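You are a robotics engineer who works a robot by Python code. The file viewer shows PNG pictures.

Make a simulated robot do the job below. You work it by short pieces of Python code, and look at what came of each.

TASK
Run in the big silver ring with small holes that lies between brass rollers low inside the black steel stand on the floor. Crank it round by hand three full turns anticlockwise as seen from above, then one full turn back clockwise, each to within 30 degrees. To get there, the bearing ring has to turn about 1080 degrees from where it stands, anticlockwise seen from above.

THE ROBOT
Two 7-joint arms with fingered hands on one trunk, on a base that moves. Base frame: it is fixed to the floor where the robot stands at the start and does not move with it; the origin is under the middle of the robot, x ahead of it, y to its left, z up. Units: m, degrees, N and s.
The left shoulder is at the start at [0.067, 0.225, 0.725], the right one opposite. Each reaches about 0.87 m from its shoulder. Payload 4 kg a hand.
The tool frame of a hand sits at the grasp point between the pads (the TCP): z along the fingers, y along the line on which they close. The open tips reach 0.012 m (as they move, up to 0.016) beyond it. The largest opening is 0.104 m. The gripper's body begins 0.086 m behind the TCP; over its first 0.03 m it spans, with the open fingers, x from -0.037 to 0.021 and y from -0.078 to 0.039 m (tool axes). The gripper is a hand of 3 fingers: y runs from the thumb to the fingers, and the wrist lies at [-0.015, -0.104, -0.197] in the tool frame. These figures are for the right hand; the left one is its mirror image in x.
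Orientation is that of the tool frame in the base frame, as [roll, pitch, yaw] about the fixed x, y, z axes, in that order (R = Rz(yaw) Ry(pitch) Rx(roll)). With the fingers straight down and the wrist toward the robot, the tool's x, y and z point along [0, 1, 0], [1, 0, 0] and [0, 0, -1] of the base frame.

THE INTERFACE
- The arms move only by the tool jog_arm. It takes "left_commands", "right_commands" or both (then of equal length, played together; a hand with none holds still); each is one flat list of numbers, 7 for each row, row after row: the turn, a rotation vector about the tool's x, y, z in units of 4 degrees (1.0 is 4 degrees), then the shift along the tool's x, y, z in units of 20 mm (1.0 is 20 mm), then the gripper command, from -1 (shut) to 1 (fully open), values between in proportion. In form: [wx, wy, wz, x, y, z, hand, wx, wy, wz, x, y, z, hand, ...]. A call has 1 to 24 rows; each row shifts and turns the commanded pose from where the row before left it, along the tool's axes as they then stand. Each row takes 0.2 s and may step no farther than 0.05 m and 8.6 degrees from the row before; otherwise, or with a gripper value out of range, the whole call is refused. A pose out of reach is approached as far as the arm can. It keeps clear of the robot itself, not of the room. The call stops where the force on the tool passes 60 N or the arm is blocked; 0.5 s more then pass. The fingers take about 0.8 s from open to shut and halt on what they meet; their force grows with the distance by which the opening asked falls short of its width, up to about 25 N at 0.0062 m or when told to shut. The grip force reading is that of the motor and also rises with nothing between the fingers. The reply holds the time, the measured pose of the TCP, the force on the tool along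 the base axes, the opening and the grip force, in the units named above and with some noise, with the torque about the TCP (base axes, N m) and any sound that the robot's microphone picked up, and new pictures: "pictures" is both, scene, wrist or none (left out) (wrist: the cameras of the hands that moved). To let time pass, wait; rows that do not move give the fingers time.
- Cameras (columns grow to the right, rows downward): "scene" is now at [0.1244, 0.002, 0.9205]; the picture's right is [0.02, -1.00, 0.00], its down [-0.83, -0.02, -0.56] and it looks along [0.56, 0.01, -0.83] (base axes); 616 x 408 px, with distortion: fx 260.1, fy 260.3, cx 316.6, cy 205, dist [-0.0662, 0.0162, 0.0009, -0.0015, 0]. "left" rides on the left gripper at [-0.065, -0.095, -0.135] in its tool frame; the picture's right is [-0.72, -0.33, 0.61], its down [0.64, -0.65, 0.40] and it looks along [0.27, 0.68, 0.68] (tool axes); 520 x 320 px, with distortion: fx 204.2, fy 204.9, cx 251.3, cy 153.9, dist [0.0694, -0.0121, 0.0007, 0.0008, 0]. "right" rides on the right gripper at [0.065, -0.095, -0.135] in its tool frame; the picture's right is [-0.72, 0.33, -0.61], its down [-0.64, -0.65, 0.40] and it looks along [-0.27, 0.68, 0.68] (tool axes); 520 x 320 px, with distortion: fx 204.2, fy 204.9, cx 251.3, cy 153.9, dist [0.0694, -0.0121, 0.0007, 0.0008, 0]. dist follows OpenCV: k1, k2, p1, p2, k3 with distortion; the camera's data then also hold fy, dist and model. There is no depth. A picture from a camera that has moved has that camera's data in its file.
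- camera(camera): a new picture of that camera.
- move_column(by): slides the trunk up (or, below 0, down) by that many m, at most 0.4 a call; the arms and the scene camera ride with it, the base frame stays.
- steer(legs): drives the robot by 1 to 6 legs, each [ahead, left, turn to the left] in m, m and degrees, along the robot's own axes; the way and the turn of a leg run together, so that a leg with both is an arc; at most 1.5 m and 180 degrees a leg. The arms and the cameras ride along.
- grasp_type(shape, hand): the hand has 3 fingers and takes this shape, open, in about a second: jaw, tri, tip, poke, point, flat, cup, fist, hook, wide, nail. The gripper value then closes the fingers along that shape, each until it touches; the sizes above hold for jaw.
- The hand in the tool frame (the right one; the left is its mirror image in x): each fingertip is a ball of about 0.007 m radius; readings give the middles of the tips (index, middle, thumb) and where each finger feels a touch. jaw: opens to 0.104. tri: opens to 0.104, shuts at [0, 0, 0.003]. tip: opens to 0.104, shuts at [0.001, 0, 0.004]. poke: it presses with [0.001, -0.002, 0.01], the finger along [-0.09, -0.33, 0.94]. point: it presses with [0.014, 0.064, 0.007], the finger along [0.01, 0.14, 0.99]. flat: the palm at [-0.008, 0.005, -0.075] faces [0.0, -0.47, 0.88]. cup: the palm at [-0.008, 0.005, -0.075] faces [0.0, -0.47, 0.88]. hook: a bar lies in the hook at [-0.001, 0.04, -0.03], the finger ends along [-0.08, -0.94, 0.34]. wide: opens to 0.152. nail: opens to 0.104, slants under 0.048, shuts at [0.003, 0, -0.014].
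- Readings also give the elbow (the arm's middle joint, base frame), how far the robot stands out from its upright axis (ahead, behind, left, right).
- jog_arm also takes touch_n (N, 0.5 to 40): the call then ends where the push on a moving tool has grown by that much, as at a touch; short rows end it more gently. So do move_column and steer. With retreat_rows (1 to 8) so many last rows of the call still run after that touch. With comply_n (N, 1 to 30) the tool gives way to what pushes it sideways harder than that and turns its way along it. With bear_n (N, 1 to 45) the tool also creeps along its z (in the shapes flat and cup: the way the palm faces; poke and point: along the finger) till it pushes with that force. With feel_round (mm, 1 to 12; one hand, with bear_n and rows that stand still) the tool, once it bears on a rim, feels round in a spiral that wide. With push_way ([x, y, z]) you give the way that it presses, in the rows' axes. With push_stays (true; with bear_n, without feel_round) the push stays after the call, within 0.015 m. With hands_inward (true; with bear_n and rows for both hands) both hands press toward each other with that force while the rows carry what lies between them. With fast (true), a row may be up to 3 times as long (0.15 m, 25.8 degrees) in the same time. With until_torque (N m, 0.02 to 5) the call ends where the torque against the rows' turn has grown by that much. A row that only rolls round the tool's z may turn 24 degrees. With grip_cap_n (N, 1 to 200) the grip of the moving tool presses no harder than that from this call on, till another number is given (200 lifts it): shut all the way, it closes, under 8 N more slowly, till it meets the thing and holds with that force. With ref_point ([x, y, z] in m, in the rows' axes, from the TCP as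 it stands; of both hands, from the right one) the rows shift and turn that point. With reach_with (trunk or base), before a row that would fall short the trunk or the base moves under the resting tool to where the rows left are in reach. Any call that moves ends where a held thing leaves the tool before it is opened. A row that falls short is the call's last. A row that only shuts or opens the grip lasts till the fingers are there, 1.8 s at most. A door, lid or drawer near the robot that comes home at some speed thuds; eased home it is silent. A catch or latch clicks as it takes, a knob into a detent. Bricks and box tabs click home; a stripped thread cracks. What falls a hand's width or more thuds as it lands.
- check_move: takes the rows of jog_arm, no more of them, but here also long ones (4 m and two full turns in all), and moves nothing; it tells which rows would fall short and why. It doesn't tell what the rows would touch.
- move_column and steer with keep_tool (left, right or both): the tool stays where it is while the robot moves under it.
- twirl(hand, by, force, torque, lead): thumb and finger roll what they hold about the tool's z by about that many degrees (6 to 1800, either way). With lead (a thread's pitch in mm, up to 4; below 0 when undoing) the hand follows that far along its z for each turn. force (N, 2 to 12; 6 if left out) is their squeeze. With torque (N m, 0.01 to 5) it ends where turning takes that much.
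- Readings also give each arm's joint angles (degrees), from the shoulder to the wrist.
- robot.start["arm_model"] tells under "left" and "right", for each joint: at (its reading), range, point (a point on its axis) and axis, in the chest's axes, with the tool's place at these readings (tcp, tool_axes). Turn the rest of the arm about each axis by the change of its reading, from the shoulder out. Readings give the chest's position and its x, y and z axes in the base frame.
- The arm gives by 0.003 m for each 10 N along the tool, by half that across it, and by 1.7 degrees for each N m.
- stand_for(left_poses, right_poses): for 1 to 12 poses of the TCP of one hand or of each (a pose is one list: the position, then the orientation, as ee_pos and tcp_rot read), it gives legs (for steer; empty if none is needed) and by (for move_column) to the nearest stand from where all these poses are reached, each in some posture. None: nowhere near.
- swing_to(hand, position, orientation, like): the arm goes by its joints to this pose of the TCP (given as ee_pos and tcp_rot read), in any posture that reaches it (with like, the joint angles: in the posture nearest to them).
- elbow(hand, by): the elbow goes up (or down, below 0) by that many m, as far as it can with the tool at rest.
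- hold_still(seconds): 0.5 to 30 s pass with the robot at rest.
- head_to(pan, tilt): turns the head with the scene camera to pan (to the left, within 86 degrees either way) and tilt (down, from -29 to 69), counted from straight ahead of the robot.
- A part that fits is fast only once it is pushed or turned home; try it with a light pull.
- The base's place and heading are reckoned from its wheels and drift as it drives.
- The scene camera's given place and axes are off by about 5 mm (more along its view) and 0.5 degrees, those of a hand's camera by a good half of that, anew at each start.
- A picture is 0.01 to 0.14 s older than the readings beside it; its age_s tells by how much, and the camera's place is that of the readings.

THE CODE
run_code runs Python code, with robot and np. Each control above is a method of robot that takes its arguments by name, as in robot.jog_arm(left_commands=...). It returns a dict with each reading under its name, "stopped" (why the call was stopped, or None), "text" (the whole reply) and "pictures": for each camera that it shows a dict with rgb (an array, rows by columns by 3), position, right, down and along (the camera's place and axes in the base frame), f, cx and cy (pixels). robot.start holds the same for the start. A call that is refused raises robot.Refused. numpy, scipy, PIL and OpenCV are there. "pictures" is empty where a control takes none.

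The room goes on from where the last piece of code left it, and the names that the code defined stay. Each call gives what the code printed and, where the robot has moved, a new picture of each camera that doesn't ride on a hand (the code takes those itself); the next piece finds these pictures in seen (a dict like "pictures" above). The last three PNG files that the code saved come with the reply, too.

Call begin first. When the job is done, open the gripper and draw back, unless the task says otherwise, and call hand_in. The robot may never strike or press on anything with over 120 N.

Request:
begin()

```text
The code runs in /workdir/runs/start0.
time: 0.0
left_ee_pos: [0.3995, 0.2579, 0.4151]
left_tcp_rot: [-180.0, 0.0, 90.0]
left_wrist_force: [0.4, -1.3, -0.1]
left_wrist_torque: [0.0, 0.0, 0.01]
left_grip_width: 0.1036
left_finger_force: 0.1
left_shape: jaw
left_fingertips: [[-0.0055, 0.0581, 0.0032], [0.0111, 0.0591, 0.0042], [0.0001, -0.0591, 0.0022]]
left_joint angles: [-9.3, 38.0, -4.2, 143.4, 23.6, -88.8, 29.8]
left_elbow: [0.0494, 0.4207, 0.4725]
right_ee_pos: [0.4176, -0.1398, 0.4008]
right_tcp_rot: [-179.9, 0.1, 90.1]
right_wrist_force: [0.8, 0.9, 0.0]
right_wrist_torque: [-0.02, -0.01, -0.01]
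right_grip_width: 0.1034
right_finger_force: 0.1
right_shape: jaw
right_fingertips: [[0.0059, 0.0587, 0.0033], [-0.011, 0.0582, 0.0039], [0.0002, -0.059, 0.0026]]
right_joint angles: [-1.3, 13.6, -21.6, 138.6, -3.0, -98.3, 24.4]
right_elbow: [0.0891, -0.291, 0.4105]
trunk travel left (down, up): [-0.14, 0.8]
robot x, y, heading: [-0.0001, -0.0054, 0.1]
stands out: [0.494, 0.343, 0.497, 0.356]
chest position: [0.0003, -0.0006, 0.7241]
chest axes: [[1.0, 0.0, -0.0012], [0.0, 1.0, -0.0006], [0.0012, 0.0006, 1.0]]
head pan, tilt: [1.0, 55.7]
at 0 s; pictures: scene
```

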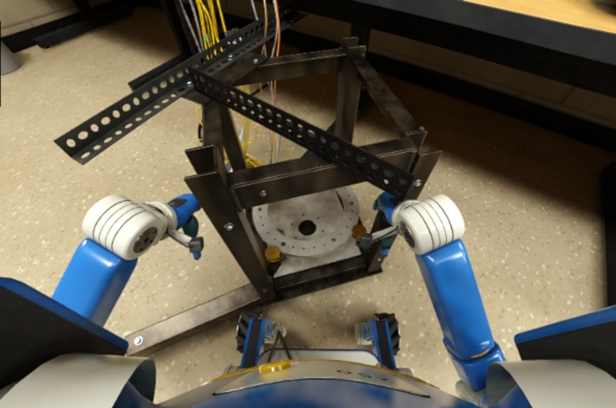

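```python
import numpy as np, cv2, json
from PIL import Image
s=robot.start
print(s.keys())
for k,v in s.items():
    if k not in('pictures','text'): print(k,v)
p=s['pictures']
for k in p:
    print(k,{a:b for a,b in p[k].items() if a!='rgb'})
def save(pic,name,sc=2,crop=None):
    im=pic['rgb']
    if crop is not None:
        x0,y0,x1,y1=crop; im=im[y0:y1,x0:x1]
    im=cv2.resize(im,None,fx=sc,fy=sc,interpolation=cv2.INTER_CUBIC)
    Image.fromarray(im).save(name)
save(p['scene'],'s0.png',5,(180,110,460,320))
l=robot.camera(camera='left'); r=robot.camera(camera='right')
print(l.keys())
save(l['pictures']['left'],'l0.png',2); save(r['pictures']['right'],'r0.png',2)
```

```text
dict_keys(['stopped', 'text', 'time', 'left_ee_pos', 'left_tcp_rot', 'left_wrist_force', 'left_wrist_torque', 'left_grip_width', 'left_finger_force', 'left_shape', 'left_fingertips', 'left_joint angles', 'left_elbow', 'right_ee_pos', 'right_tcp_rot', 'right_wrist_force', 'right_wrist_torque', 'right_grip_width', 'right_finger_force', 'right_shape', 'right_fingertips', 'right_joint angles', 'right_elbow', 'trunk travel left (down, up)', 'robot x, y, heading', 'stands out', 'chest position', 'chest axes', 'head pan, tilt', 'pictures', 'arm_model'])
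stopped None
time 0.0
left_ee_pos [0.3995, 0.2579, 0.4151]
left_tcp_rot [-180.0, 0.0, 90.0]
left_wrist_force [0.4, -1.3, -0.1]
left_wrist_torque [0.0, 0.0, 0.01]
left_grip_width 0.1036
left_finger_force 0.1
left_shape jaw
left_fingertips [[-0.0055, 0.0581, 0.0032], [0.0111, 0.0591, 0.0042], [0.0001, -0.0591, 0.0022]]
left_joint angles [-9.3, 38.0, -4.2, 143.4, 23.6, -88.8, 29.8]
left_elbow [0.0494, 0.4207, 0.4725]
right_ee_pos [0.4176, -0.1398, 0.4008]
right_tcp_rot [-179.9, 0.1, 90.1]
right_wrist_force [0.8, 0.9, 0.0]
right_wrist_torque [-0.02, -0.01, -0.01]
right_grip_width 0.1034
right_finger_force 0.1
right_shape jaw
right_fingertips [[0.0059, 0.0587, 0.0033], [-0.011, 0.0582, 0.0039], [0.0002, -0.059, 0.0026]]
right_joint angles [-1.3, 13.6, -21.6, 138.6, -3.0, -98.3, 24.4]
right_elbow [0.0891, -0.291, 0.4105]
trunk travel left (down, up) [-0.14, 0.8]
robot x, y, heading [-0.0001, -0.0054, 0.1]
stands out [0.494, 0.343, 0.497, 0.356]
chest position [0.0003, -0.0006, 0.7241]
chest axes [[1.0, 0.0, -0.0012], [0.0, 1.0, -0.0006], [0.0012, 0.0006, 1.0]]
head pan, tilt [1.0, 55.7]
arm_model {'left': {'at': [-9.27, 37.95, -4.18, 143.37, 23.57, -88.76, 29.77], 'range': [[-66.0, 170.0], [-23.0, 147.0], [-147.0, 147.0], [2.0, 144.0], [-164.0, 164.0], [-115.0, 115.0], [-172.0, 172.0]], 'point': [[0.0691, 0.1545, 0.0011], [0.0658, 0.2244, 0.0014], [0.0514, 0.2832, -0.0732], [0.0473, 0.42, -0.2531], [0.1404, 0.3798, -0.2199], [0.2938, 0.2716, -0.1098], [0.327, 0.2716, -0.1537]], 'axis': [[0.0004, -0.9551, -0.2961], [0.9871, 0.0477, -0.1527], [0.1497, -0.6119, 0.7766], [-0.1282, -0.7909, -0.5984], [-0.705, 0.497, -0.5059], [-0.3963, -0.8677, -0.3001], [-0.6032, -0.0003, 0.7976]], 'slides': [False, False, False, False, False, False, False], 'tcp': [0.3986, 0.2566, -0.3069], 'tool_axes':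 [[0.0003, 1.0, 0.0007], [1.0, -0.0003, 0.0018], [0.0018, 0.0007, -1.0]]}, 'right': {'at': [-1.31, 13.57, -21.55, 138.58, -3.01, -98.35, 24.35], 'range': [[-66.0, 170.0], [-23.0, 147.0], [-147.0, 147.0], [2.0, 144.0], [-164.0, 164.0], [-115.0, 115.0], [-172.0, 172.0]], 'point': [[0.0691, -0.1555, 0.0008], [0.0686, -0.2255, 0.0008], [0.0666, -0.2479, -0.0925], [0.0896, -0.2898, -0.3134], [0.1748, -0.2448, -0.2675], [0.3123, -0.1562, -0.1241], [0.3455, -0.1561, -0.168]], 'axis': [[-0.0004, -0.9555, 0.2949], [-0.9998, 0.0068, 0.0207], [-0.0217, -0.234, -0.972], [0.3656, -0.9067, 0.2101], [0.6319, 0.4076, 0.6593], [0.3293, -0.9112, 0.2477], [0.6025, 0.0008, -0.7981]], 'slides': [False, False, False, False, False, False, False], 'tcp': [0.4169, -0.1409, -0.3212], 'tool_axes': [[-0.0002, 1.0, 0.0008], [1.0, 0.0002, 0.0009], [0.0009, 0.0008, -1.0]]}}
scene {'position': array([0.1244, 0.002 , 0.9205]), 'right': array([ 1.830e-02, -9.998e-01,  6.000e-04]), 'down': array([-0.8269, -0.0155, -0.5622]), 'along': array([ 0.5621,  0.0098, -0.827 ]), 'f': 260.1, 'cx': 316.6, 'cy': 205.0, 'fy': 260.3, 'dist': array([-0.0662,  0.0162,  0.0009, -0.0015,  0.    ]), 'model': 'radial', 'age_s': 0.024}
right {'position': array([ 0.3226, -0.0762,  0.5372]), 'right': array([ 0.3287, -0.7185,  0.6131]), 'down': array([-0.6529, -0.6419, -0.4021]), 'along': array([ 0.6824, -0.2682, -0.6801]), 'f': 204.2, 'cx': 251.3, 'cy': 153.9, 'fy': 204.9, 'dist': array([ 0.0694, -0.0121,  0.0007,  0.0008,  0.    ]), 'model': 'radial', 'age_s': 0.053}
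left {'position': array([0.3044, 0.1929, 0.5489]), 'right': array([-0.3258, -0.7199, -0.6129]), 'down': array([-0.6535,  0.6399, -0.4043]), 'along': array([ 0.6832,  0.2687, -0.6789]), 'f': 204.2, 'cx': 251.3, 'cy': 153.9, 'fy': 204.9, 'dist': array([ 0.0694, -0.0121,  0.0007,  0.0008,  0.    ]), 'model': 'radial', 'age_s': 0.051}
dict_keys(['stopped', 'text', 'taken', 'pictures'])
at 0 s; pictures: s0.png, l0.png, r0.png
```

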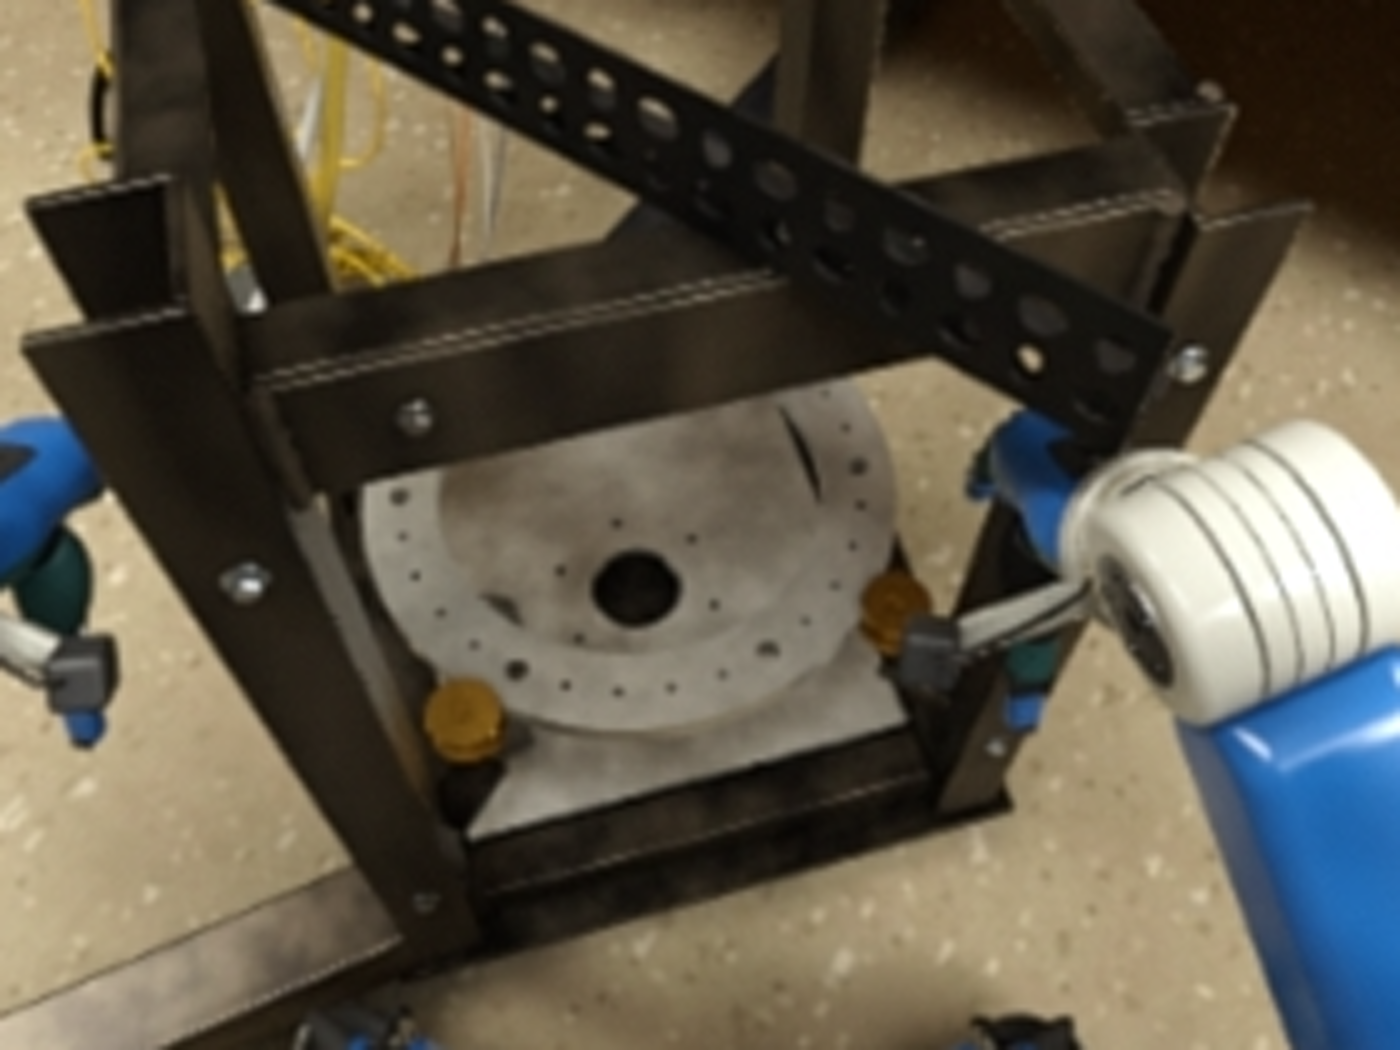

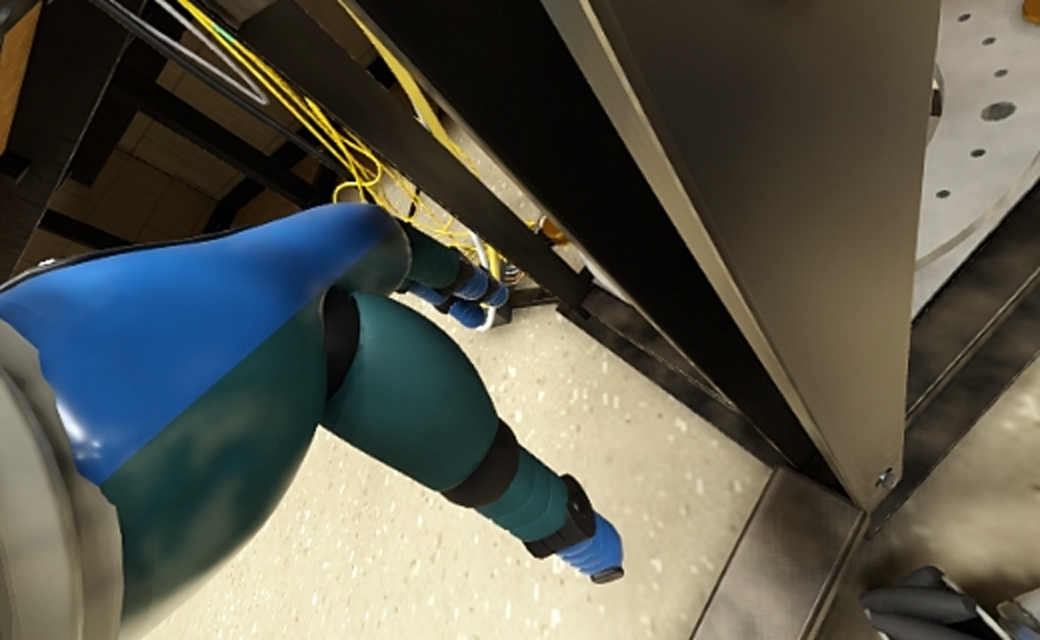

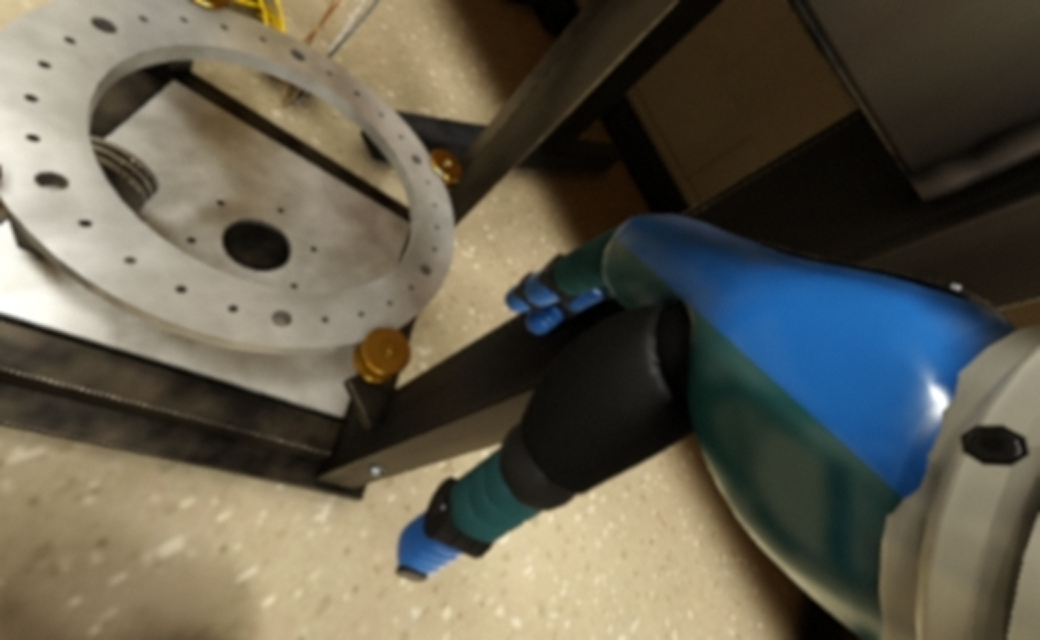

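```python
from scipy.spatial.transform import Rotation as Rot
from scipy.optimize import least_squares
np.set_printoptions(precision=4,suppress=True,linewidth=160)
def Kd(pic): return np.array([[pic['f'],0,pic['cx']],[0,pic.get('fy',pic['f']),pic['cy']],[0,0,1.]]),np.array(pic['dist'],float)
def Rc(pic): return np.array([pic['right'],pic['down'],pic['along']],float)
def ray(pic,u,v):
    K,d=Kd(pic)
    x=cv2.undistortPointsIter(np.array([[[u,v]]],float),K,d,None,None,(cv2.TERM_CRITERIA_COUNT|cv2.TERM_CRITERIA_EPS,50,1e-9))[0,0]
    r=Rc(pic).T@np.array([x[0],x[1],1]); return np.array(pic['position'],float),r/np.linalg.norm(r)
def proj(pic,P):
    P=np.atleast_2d(np.array(P,float)); K,d=Kd(pic)
    c=(P-pic['position'])@Rc(pic).T
    return cv2.projectPoints(c,np.zeros(3),np.zeros(3),K,d)[0][:,0]
def onz(pic,u,v,z):
    o,r=ray(pic,u,v); return o+r*(z-o[2])/r[2]
def tri(obs):
    A=np.zeros((3,3));b=np.zeros(3);rs=[]
    for pic,u,v in obs:
        o,r=ray(pic,u,v);M=np.eye(3)-np.outer(r,r);A+=M;b+=M@o;rs.append((o,M))
    P=np.linalg.solve(A,b); return P,[round(float(np.linalg.norm(M@(P-o))),4) for o,M in rs]
S0=p['scene'];R0=r['pictures']['right'];L0=l['pictures']['left']
def sc(x,y): return (S0,180+(x+.5)/5-.5,110+(y+.5)/5-.5)
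def rc(x,y): return (R0,(x+.5)/2-.5,(y+.5)/2-.5)
def lc(x,y): return (L0,(x+.5)/2-.5,(y+.5)/2-.5)
for n,o in dict(center=[sc(637,588),rc(256,245)],rollR=[sc(897,600),rc(384,350)],h1=[sc(768,649),rc(282,318)],h2=[sc(516,669),rc(52,180),lc(998,111)],h3=[sc(399,496),rc(104,25)],h0=[sc(858,467),rc(426,270)],
  boltR=[sc(995,746),rc(376,471)],boltL=[sc(425,902),lc(885,479)],footR=[sc(1012,808),rc(362,497)]).items():
    print(n,*tri(o))
```

```text
center [0.6056 0.0464 0.0631] [0.0002, 0.0002]
rollR [ 0.5293 -0.1264  0.1845] [0.0022, 0.0022]
h1 [ 0.4873 -0.043   0.1987] [0.0005, 0.0005]
h2 [0.4096 0.0601 0.3374] [0.0304, 0.0225, 0.012]
h3 [0.5958 0.1996 0.2018] [0.0014, 0.0014]
h0 [ 0.6255 -0.1074  0.1995] [0.0014, 0.0014]
boltR [ 0.4444 -0.1875  0.1549] [0.0001, 0.0001]
boltL [0.3441 0.1593 0.1458] [0.0007, 0.0007]
footR [ 0.4626 -0.2348 -0.0045] [0.0006, 0.0006]
at 0 s; pictures: none, as the robot has not moved
```

```python
def rect(pic,z,c=(0.61,0.046),half=0.3,res=0.0006,grid=True):
    n=int(2*half/res)
    ii,jj=np.meshgrid(np.arange(n),np.arange(n),indexing='ij')
    X=c[0]+half-ii*res; Y=c[1]+half-jj*res
    P=np.stack([X.ravel(),Y.ravel(),np.full(n*n,z)],1)
    cc=(P-pic['position'])@Rc(pic).T
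    K,d=Kd(pic)
    x=cc[:,0]/cc[:,2];y=cc[:,1]/cc[:,2];r2=x*x+y*y
    k=1+d[0]*r2+d[1]*r2*r2
    xd=x*k+2*d[2]*x*y+d[3]*(r2+2*x*x); yd=y*k+d[2]*(r2+2*y*y)+2*d[3]*x*y
    u=K[0,0]*xd+K[0,2];v=K[1,1]*yd+K[1,2]
    bad=(cc[:,2]<0.01)|(r2>4); u[bad]=-10
    im=cv2.remap(pic['rgb'],u.reshape(n,n).astype(np.float32),v.reshape(n,n).astype(np.float32),cv2.INTER_CUBIC)
    if grid:
        for g in np.arange(np.ceil((c[0]-half)*20)/20,c[0]+half,0.05):
            i=int((c[0]+half-g)/res); cv2.line(im,(0,i),(12,i),(255,0,0),1); cv2.putText(im,'%.2f'%g,(14,i+4),0,0.4,(255,255,0),1)
        for g in np.arange(np.ceil((c[1]-half)*20)/20,c[1]+half,0.05):
            j=int((c[1]+half-g)/res); cv2.line(im,(j,0),(j,12),(255,0,0),1); cv2.putText(im,'%.2f'%g,(j-14,24),0,0.4,(255,255,0),1)
    return im
Image.fromarray(rect(S0,0.2)).save('a.png');Image.fromarray(rect(R0,0.2)).save('b.png'); save(S0,'c.png',2.5)
```

```text
at 0 s; pictures: a.png, b.png, c.png
```

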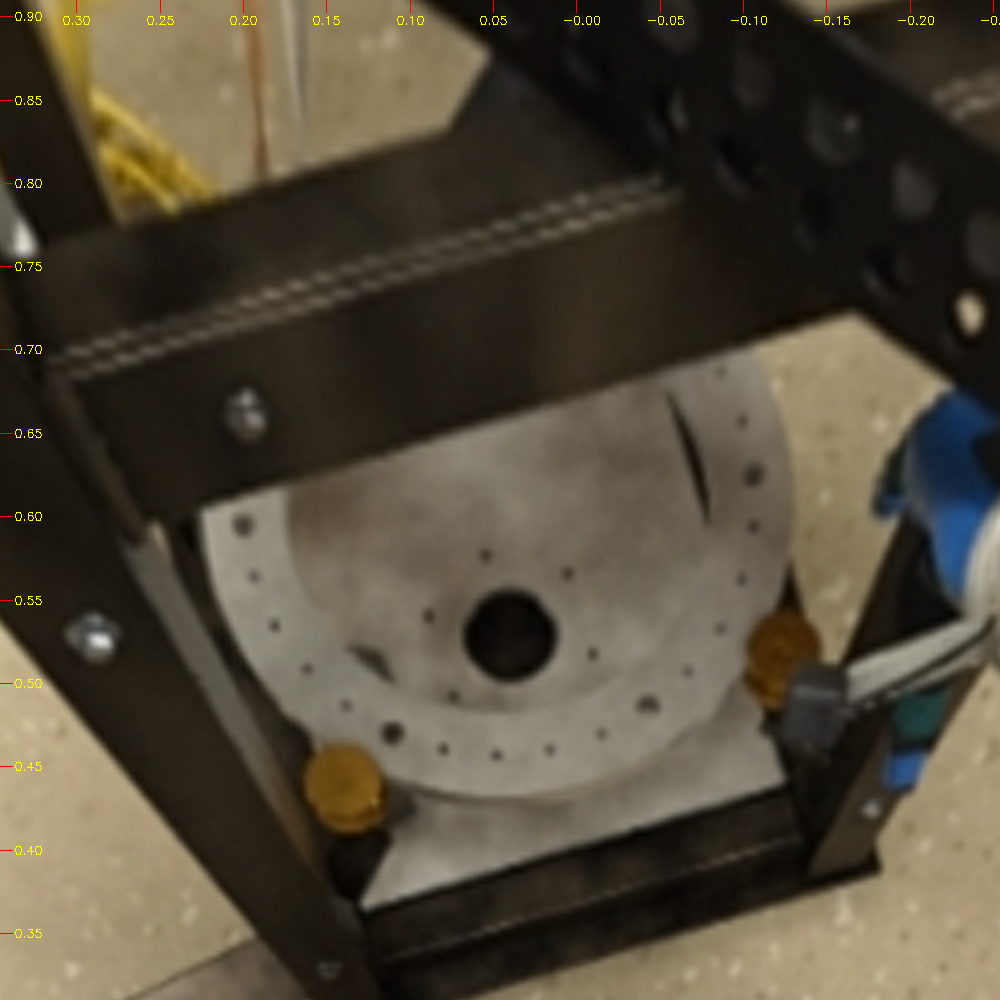

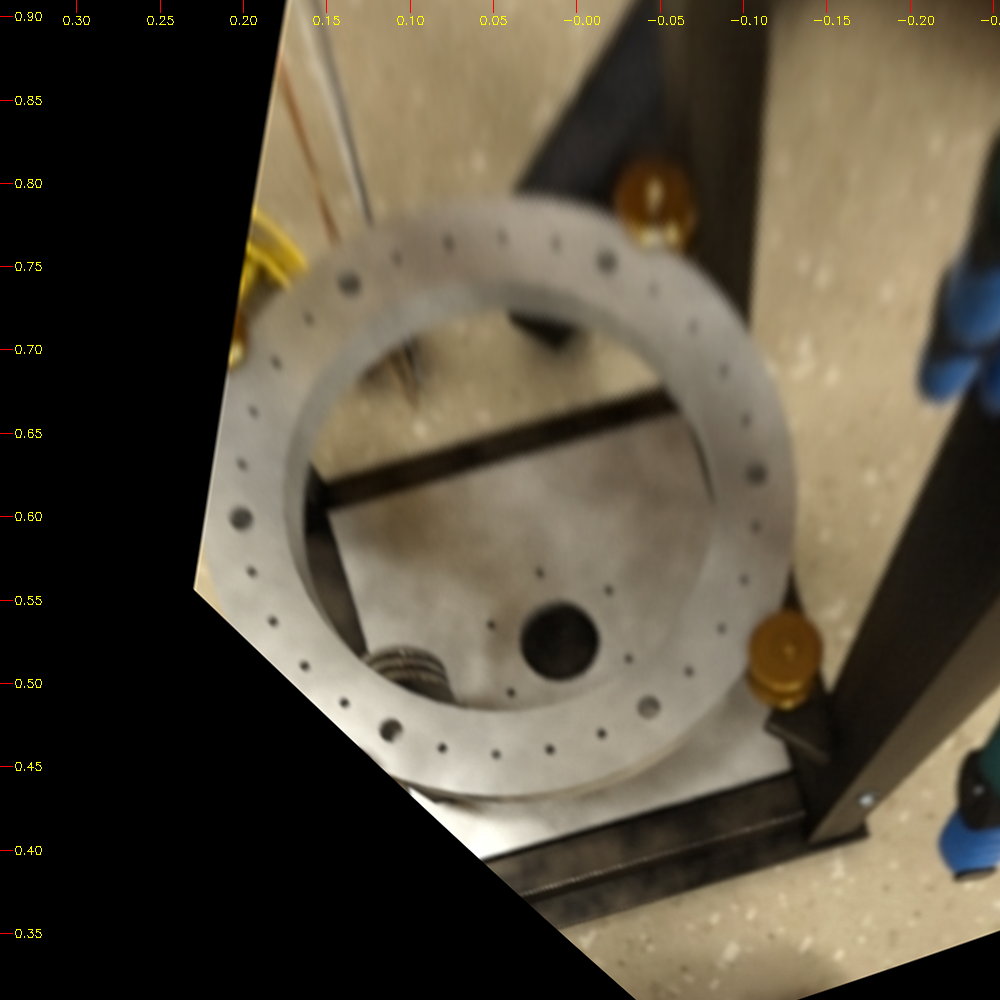

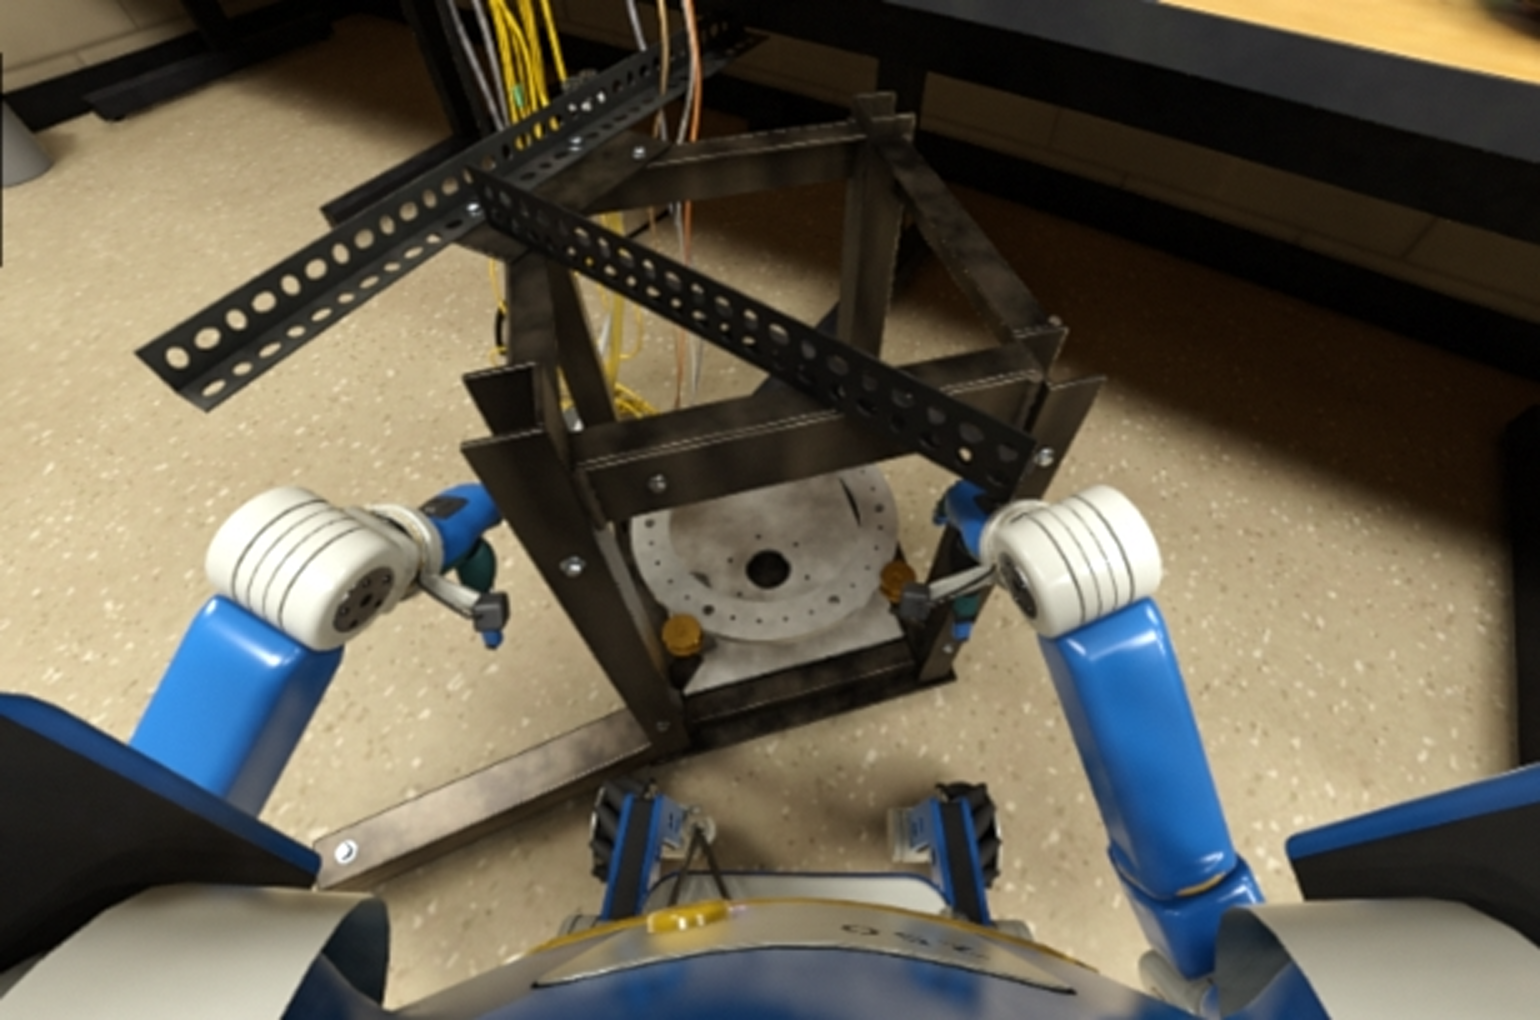

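```python
import time
C=np.array([0.612,0.047,0.]); A0=np.radians(16.2)
U=np.array([np.cos(A0),np.sin(A0),0]);V=np.array([-np.sin(A0),np.cos(A0),0]);Z=np.array([0,0,1.])
def tost(P): P=np.array(P)-C; return np.stack([P@U,P@V,P@Z],-1)
def frst(q): q=np.array(q,float); return C+q[...,0:1]*U+q[...,1:2]*V+q[...,2:3]*Z
def onu(o_,u):
    o,r=ray(*o_); t=(u-(o-C)@U)/(r@U); return tost(o+t*r)
def s25(x,y): return (S0,(x+.5)/2.5-.5,(y+.5)/2.5-.5)
for n,o in dict(Ltop_out=s25(463,443),Ltop_in=s25(541,429),Lbolt=s25(573,566),Rtop_out=s25(1104,377),Rtop_in=s25(1050,387),Rbolt=s25(1045,456),barLtop=s25(580,468),barLbot=s25(605,525),barRtop=s25(1035,378),barbolt=s25(657,483),barRbot=s25(915,452),Lfoot_in=s25(690,748),Rfoot_in=s25(918,680),
   diagend1=s25(1035,440),diagend2=s25(1008,500)).items():
    print(n,onu(o,-0.225),onu(o,-0.21))
print(robot.head_to(pan=0,tilt=30)['text'])
```

```text
Ltop_out [-0.225   0.2015  0.6644] [-0.21    0.2079  0.6494]
Ltop_in [-0.225   0.1614  0.6631] [-0.21    0.1654  0.648 ]
Lbolt [-0.225   0.1821  0.526 ] [-0.21    0.1874  0.5029]
Rtop_out [-0.225  -0.1982  0.6117] [-0.21   -0.2153  0.5936]
Rtop_in [-0.225  -0.156   0.6125] [-0.21   -0.1706  0.5944]
Rbolt [-0.225  -0.1808  0.5316] [-0.21   -0.1969  0.5088]
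barLtop [-0.225   0.1505  0.626 ] [-0.21    0.1539  0.6087]
barLbot [-0.225   0.1503  0.5657] [-0.21    0.1536  0.5449]
barRtop [-0.225  -0.1406  0.6244] [-0.21   -0.1543  0.6071]
barbolt [-0.225   0.1105  0.5975] [-0.21    0.1115  0.5785]
barRbot [-0.225  -0.065   0.5723] [-0.21   -0.0743  0.5519]
Lfoot_in [-0.225   0.1661  0.0212] [-0.21    0.1704 -0.0315]
Rfoot_in [-0.225  -0.1578  0.0502] [-0.21   -0.1725 -0.0008]
diagend1 [-0.225  -0.1639  0.5557] [-0.21   -0.1789  0.5343]
diagend2 [-0.225  -0.1648  0.4782] [-0.21   -0.18    0.4523]
time: 1.3
left_ee_pos: [0.3993, 0.2575, 0.4151]
left_tcp_rot: [-179.9, 0.1, 90.0]
left_wrist_force: [-0.5, -0.3, -0.4]
left_wrist_torque: [-0.02, -0.02, 0.01]
left_grip_width: 0.1036
left_finger_force: 0.0
left_shape: jaw
left_fingertips: [[-0.0055, 0.0581, 0.0032], [0.0111, 0.0591, 0.0042], [0.0001, -0.0591, 0.0022]]
left_joint angles: [-9.2, 37.9, -4.2, 143.4, 23.6, -88.9, 29.8]
left_elbow: [0.0494, 0.4207, 0.4725]
right_ee_pos: [0.418, -0.1395, 0.4006]
right_tcp_rot: [-179.9, 0.2, 90.1]
right_wrist_force: [0.1, 0.1, -0.3]
right_wrist_torque: [-0.03, 0.01, 0.02]
right_grip_width: 0.1034
right_finger_force: 0.0
right_shape: jaw
right_fingertips: [[0.0059, 0.0587, 0.0033], [-0.011, 0.0582, 0.0039], [0.0002, -0.059, 0.0026]]
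right_joint angles: [-1.2, 13.5, -21.6, 138.5, -3.0, -98.4, 24.4]
right_elbow: [0.0912, -0.2862, 0.4121]
trunk travel left (down, up): [-0.14, 0.8]
robot x, y, heading: [-0.0001, -0.0054, 0.1]
stands out: [0.494, 0.343, 0.497, 0.355]
chest position: [0.0003, -0.0006, 0.7241]
chest axes: [[1.0, 0.0, -0.0012], [0.0, 1.0, -0.0006], [0.0012, 0.0006, 1.0]]
head pan, tilt: [-0.1, 30.1]
at 1 s; pictures: scene
```

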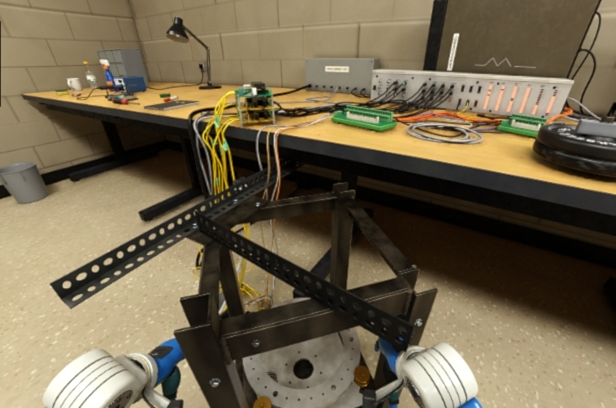

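```python
S1=seen['scene']; print({a:b for a,b in S1.items() if a!='rgb'})
S2=robot.head_to(pan=-25,tilt=55)['pictures']['scene']; print({a:b for a,b in S2.items() if a!='rgb'})
S3=robot.head_to(pan=0,tilt=69)['pictures']['scene']; print({a:b for a,b in S3.items() if a!='rgb'})
save(S1,'a.png',5,(260,240,520,408)); save(S2,'b.png',2.5); save(S3,'c.png',2.5)
```

```text
{'position': array([0.1446, 0.0005, 0.9585]), 'right': array([-0.0014, -1.    ,  0.0006]), 'down': array([-0.502 ,  0.0001, -0.8649]), 'along': array([ 0.8648, -0.0015, -0.502 ]), 'f': 260.1, 'cx': 316.6, 'cy': 205.0, 'fy': 260.3, 'dist': array([-0.0662,  0.0162,  0.0009, -0.0015,  0.    ]), 'model': 'radial', 'age_s': 0.026}
{'position': array([ 0.1182, -0.0308,  0.9214]), 'right': array([-0.424 , -0.9057,  0.0011]), 'down': array([-0.7433,  0.3473, -0.5718]), 'along': array([ 0.5175, -0.2432, -0.8204]), 'f': 260.1, 'cx': 316.6, 'cy': 205.0, 'fy': 260.3, 'dist': array([-0.0662,  0.0162,  0.0009, -0.0015,  0.    ]), 'model': 'radial', 'age_s': 0.051}
{'position': array([0.1082, 0.0006, 0.9055]), 'right': array([-0.0004, -1.    ,  0.0007]), 'down': array([-0.9329,  0.0001, -0.36  ]), 'along': array([ 0.36  , -0.0007, -0.9329]), 'f': 260.1, 'cx': 316.6, 'cy': 205.0, 'fy': 260.3, 'dist': array([-0.0662,  0.0162,  0.0009, -0.0015,  0.    ]), 'model': 'radial', 'age_s': 0.042}
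at 4 s; pictures: scene, a.png, b.png, c.png
```

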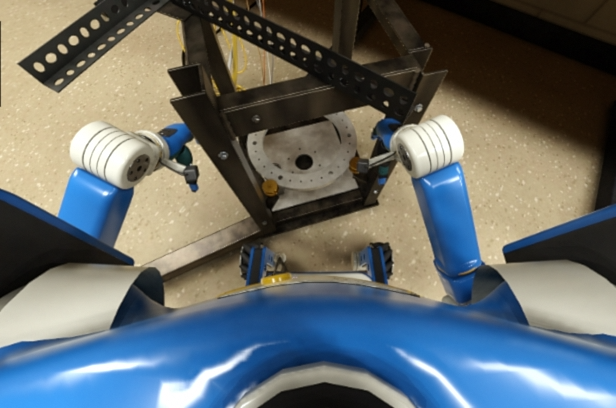

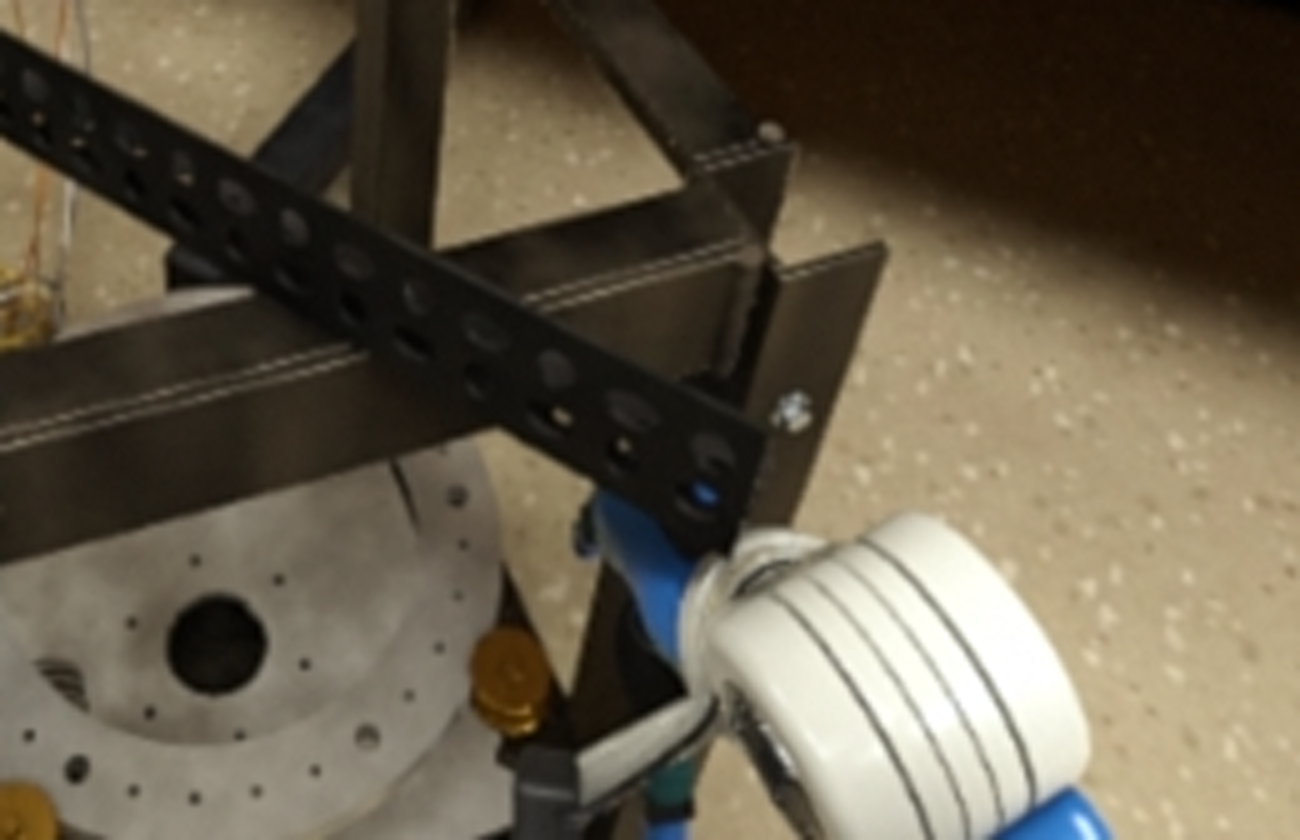

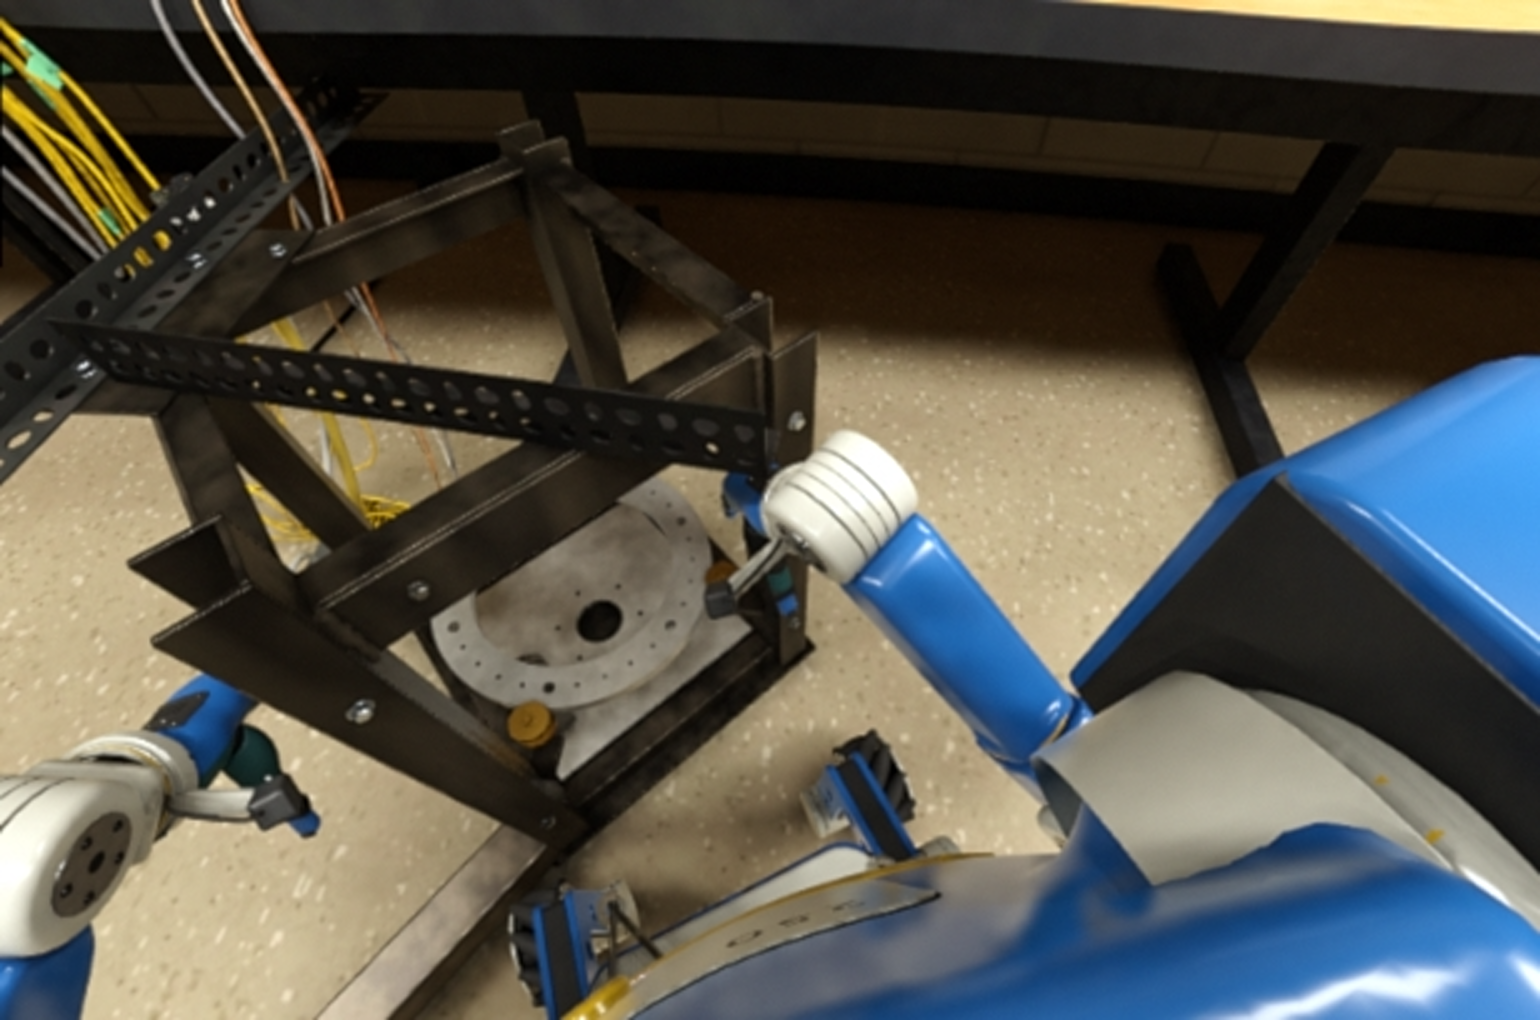

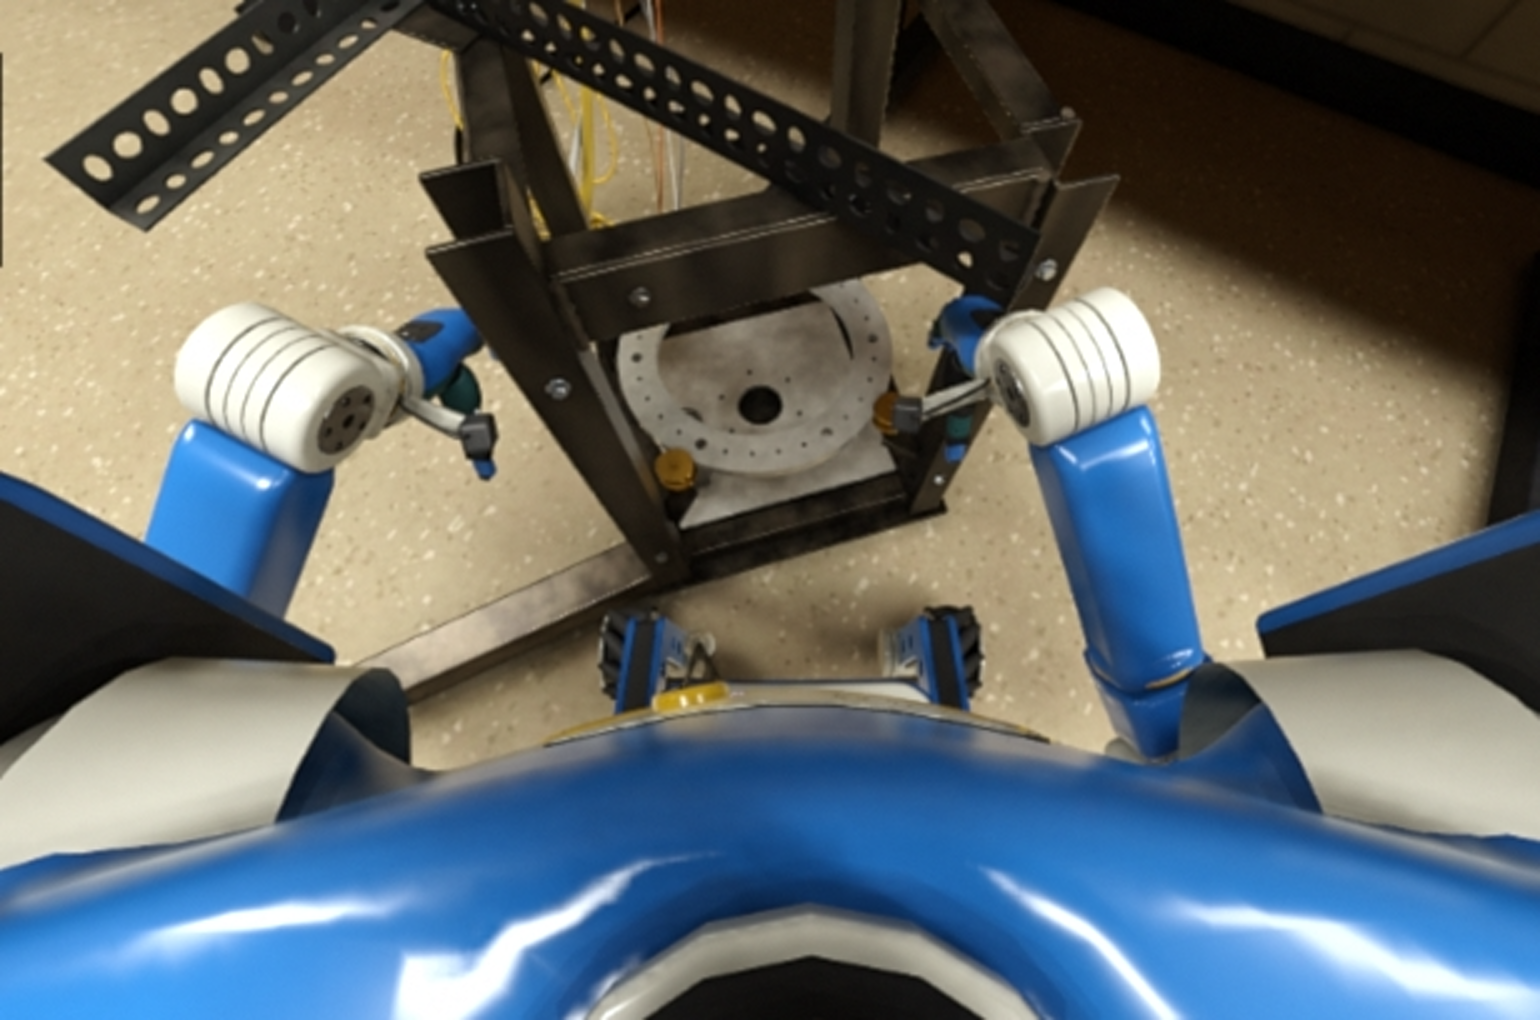

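```python
def f25(S,x,y): return (S,(x+.5)/2.5-.5,(y+.5)/2.5-.5)
def f1(x,y): return (S1,260+(x+.5)/5-.5,240+(y+.5)/5-.5)
for n,o in dict(endtop=[s25(1035,440),f1(768,433),f25(S2,766,414),f25(S3,1037,232)],
   Rtop=[s25(1104,377),f1(885,243),f25(S2,817,334),f25(S3,1119,175)],
   Rback=[s25(1067,328),f1(795,146),f25(S2,771,298),f25(S3,1080,119)],
   Rbolt=[s25(1045,456),f1(792,411),f25(S2,796,421),f25(S3,1045,269)],
   barbolt=[s25(657,483),f25(S2,419,591),f25(S3,639,296)],
   Ltop=[s25(463,443),f25(S2,152,641),f25(S3,426,253)],
   Lback=[s25(464,377),f25(S2,129,563),f25(S3,419,177)],
   Lbarend=[s25(208,410),f25(S3,147,231)]).items():
    P,e=tri(o); print(n,P,tost(P),e)
# arm model
AM=robot.start['arm_model']
def fk(hand,q,chest=np.array([0.0003,-0.0006,0.7241])):
    m=AM[hand];pts=np.array(m['point']+[m['tcp']],float);ax=np.array(m['axis'],float);T=np.array(m['tool_axes'],float)
    for i in range(7):
        R=Rot.from_rotvec(ax[i]/np.linalg.norm(ax[i])*np.radians(q[i]-m['at'][i])).as_matrix()
        pts[i+1:]=(pts[i+1:]-pts[i])@R.T+pts[i]; ax[i+1:]=ax[i+1:]@R.T; T=T@R.T
    return pts+chest,ax,T
st=robot.hold_still(seconds=0.5)
print(fk('right',st['right_joint angles'])[0], tost(fk('right',st['right_joint angles'])[0]))
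```

```text
endtop [ 0.3438 -0.1197  0.668 ] [-0.3041 -0.0852  0.668 ] [0.0005, 0.0013, 0.0016, 0.0023]
Rtop [ 0.4621 -0.2134  0.6016] [-0.2166 -0.2082  0.6016] [0.0004, 0.0015, 0.0019, 0.0008]
Rback [ 0.5058 -0.1941  0.6084] [-0.1692 -0.2019  0.6084] [0.0003, 0.0006, 0.0005, 0.0011]
Rbolt [ 0.444  -0.1874  0.534 ] [-0.2268 -0.1782  0.534 ] [0.0008, 0.0014, 0.0006, 0.0017]
barbolt [0.3735 0.0935 0.5859] [-0.2161  0.1112  0.5859] [0.0003, 0.0008, 0.0006]
Ltop [0.3404 0.1801 0.6619] [-0.2236  0.2035  0.6619] [0.0014, 0.0007, 0.0009]
Lback [0.3887 0.1934 0.6643] [-0.1736  0.2028  0.6643] [0.0005, 0.0003, 0.0005]
Lbarend [0.4212 0.4157 0.6015] [-0.0803  0.4073  0.6015] [0.0002, 0.0002]
[[ 0.0694 -0.1561  0.7249]
 [ 0.0689 -0.2261  0.7249]
 [ 0.0671 -0.2484  0.6316]
 [ 0.0905 -0.29    0.4107]
 [ 0.1757 -0.2449  0.4566]
 [ 0.313  -0.1563  0.6001]
 [ 0.3462 -0.1561  0.5562]
 [ 0.4175 -0.1407  0.403 ]] [[-0.5777 -0.0437  0.7249]
 [-0.5977 -0.1107  0.7249]
 [-0.6057 -0.1316  0.6316]
 [-0.5948 -0.1781  0.4107]
 [-0.5004 -0.1586  0.4566]
 [-0.3438 -0.1118  0.6001]
 [-0.3119 -0.1209  0.5562]
 [-0.2391 -0.126   0.403 ]]
at 4 s; pictures: scene
```

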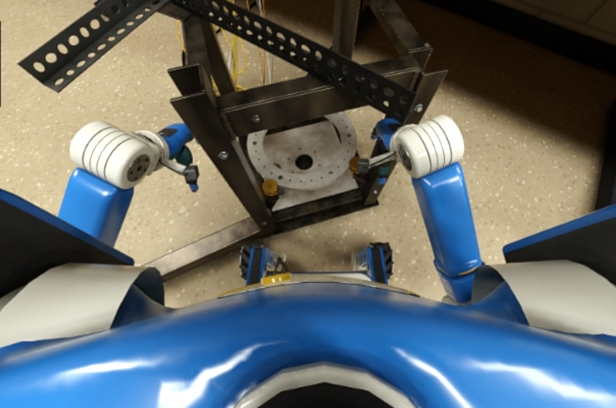

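```python
from scipy.spatial.transform import Slerp
def pose(st,h='right'): return np.array(st[h+'_ee_pos'],float),Rot.from_euler('xyz',st[h+'_tcp_rot'],degrees=True).as_matrix()
def mkrows(p0,R0,way,ds=0.02,da=4.0):
    rows=[]
    for w in way:
        p1,R1,g=w[:3]
        ang=np.degrees(np.linalg.norm(Rot.from_matrix(R0.T@R1).as_rotvec()))
        n=max(1,int(np.ceil(max(np.linalg.norm(p1-p0)/ds,ang/da)-1e-6)))
        if len(w)>3: n=w[3]
        rv=Rot.from_matrix(R0.T@R1).as_rotvec()/n; dp=(p1-p0)/n
        R=R0
        for i in range(n):
            rows.append(list(np.degrees(rv)/4)+list(R.T@dp/0.02)+[g]); R=R@Rot.from_rotvec(rv).as_matrix()
        p0,R0=p1,R1
    return rows
def flat(rows): return [float(x) for r_ in rows for x in r_]
def brief(s_):
    P,R=pose(s_); q=tost(P)
    print('t',s_['time'],'stop',s_['stopped'],'st',q,'r %.4f phi %.1f'%(np.hypot(q[0],q[1]),np.degrees(np.arctan2(-q[1],-q[0]))),'rot',s_['right_tcp_rot'],'F',s_['right_wrist_force'],'T',s_['right_wrist_torque'],'w',s_['right_grip_width'],'ff',s_['right_finger_force'])
def Rphi(phi,tilt=0):
    a=A0+np.radians(phi); y=np.array([np.cos(a),np.sin(a),0]); z=np.array([0,0,-1.]); x=np.cross(y,z)
    return np.stack([x,y,z],1)@Rot.from_euler('x',tilt,degrees=True).as_matrix()
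def Pphi(phi,r,z):
    a=A0+np.radians(phi); return C-r*np.array([np.cos(a),np.sin(a),0])+z*Z
def go(way,ds=0.02,da=4.0,**kw):
    global st
    rows=mkrows(*pose(st),way,ds,da)
    st=robot.jog_arm(right_commands=flat(rows),**kw); brief(st); return st
P0,Rr0=pose(st)
way=[(frst([-0.245,-0.116,0.37]),Rr0,1),(frst([-0.245,-0.07,0.33]),Rr0,1),(frst([-0.22,-0.02,0.30]),Rphi(0),1),(Pphi(0,0.153,0.27),Rphi(0),1)]
print(robot.check_move(right_commands=flat(mkrows(P0,Rr0,way)))['text'])
go(way[:2],ds=0.012,touch_n=6)
print(st['right_joint angles'],st['right_elbow'],st['chest position'])
```

```text
every row is in reach
right fingertips at the last pose, as now bent (base frame): [[0.519, 0.025, 0.269], [0.524, 0.009, 0.268], [0.408, -0.013, 0.27]]
t 9.1 stop None st [-0.2455 -0.0712  0.3313] r 0.2556 phi 16.2 rot [-179.9, 0.2, 90.1] F [-0.2, -0.8, 0.3] T [0.01, 0.0, 0.01] w 0.1034 ff 0.1
[-8.5, 11.4, -33.2, 131.0, -14.3, -86.3, 30.4] [0.0431, -0.2726, 0.4103] [0.0002, -0.0005, 0.7241]
at 9 s; pictures: scene
```

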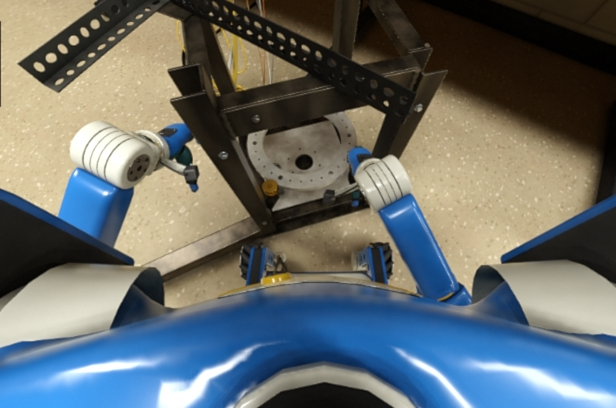

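```python
R1=robot.camera(camera='right')['pictures']['right']
go(way[2:3],ds=0.012,touch_n=6)
R2=robot.camera(camera='right')['pictures']['right']
go(way[3:4],ds=0.012,touch_n=6)
R3=robot.camera(camera='right')['pictures']['right']
print(st['right_joint angles'],st['right_elbow'],st['chest position'])
save(R1,'a.png',2.5);save(R2,'b.png',2.5);save(R3,'c.png',2.5)
```

```text
t 12.1 stop None st [-0.2215 -0.0196  0.2994] r 0.2223 phi 5.1 rot [-179.8, -0.2, 105.9] F [0.6, 0.2, -0.4] T [0.0, 0.03, -0.01] w 0.1034 ff 0.0
t 15.7 stop None st [-0.1506  0.0009  0.2727] r 0.1506 phi -0.3 rot [179.7, -0.1, 106.3] F [0.3, 0.4, 0.6] T [0.0, 0.01, 0.0] w 0.1034 ff 0.1
[9.8, 11.6, -41.4, 106.1, -3.6, -72.6, 31.6] [0.1497, -0.2679, 0.4166] [0.0004, -0.0004, 0.724]
at 16 s; pictures: scene, a.png, b.png, c.png
```

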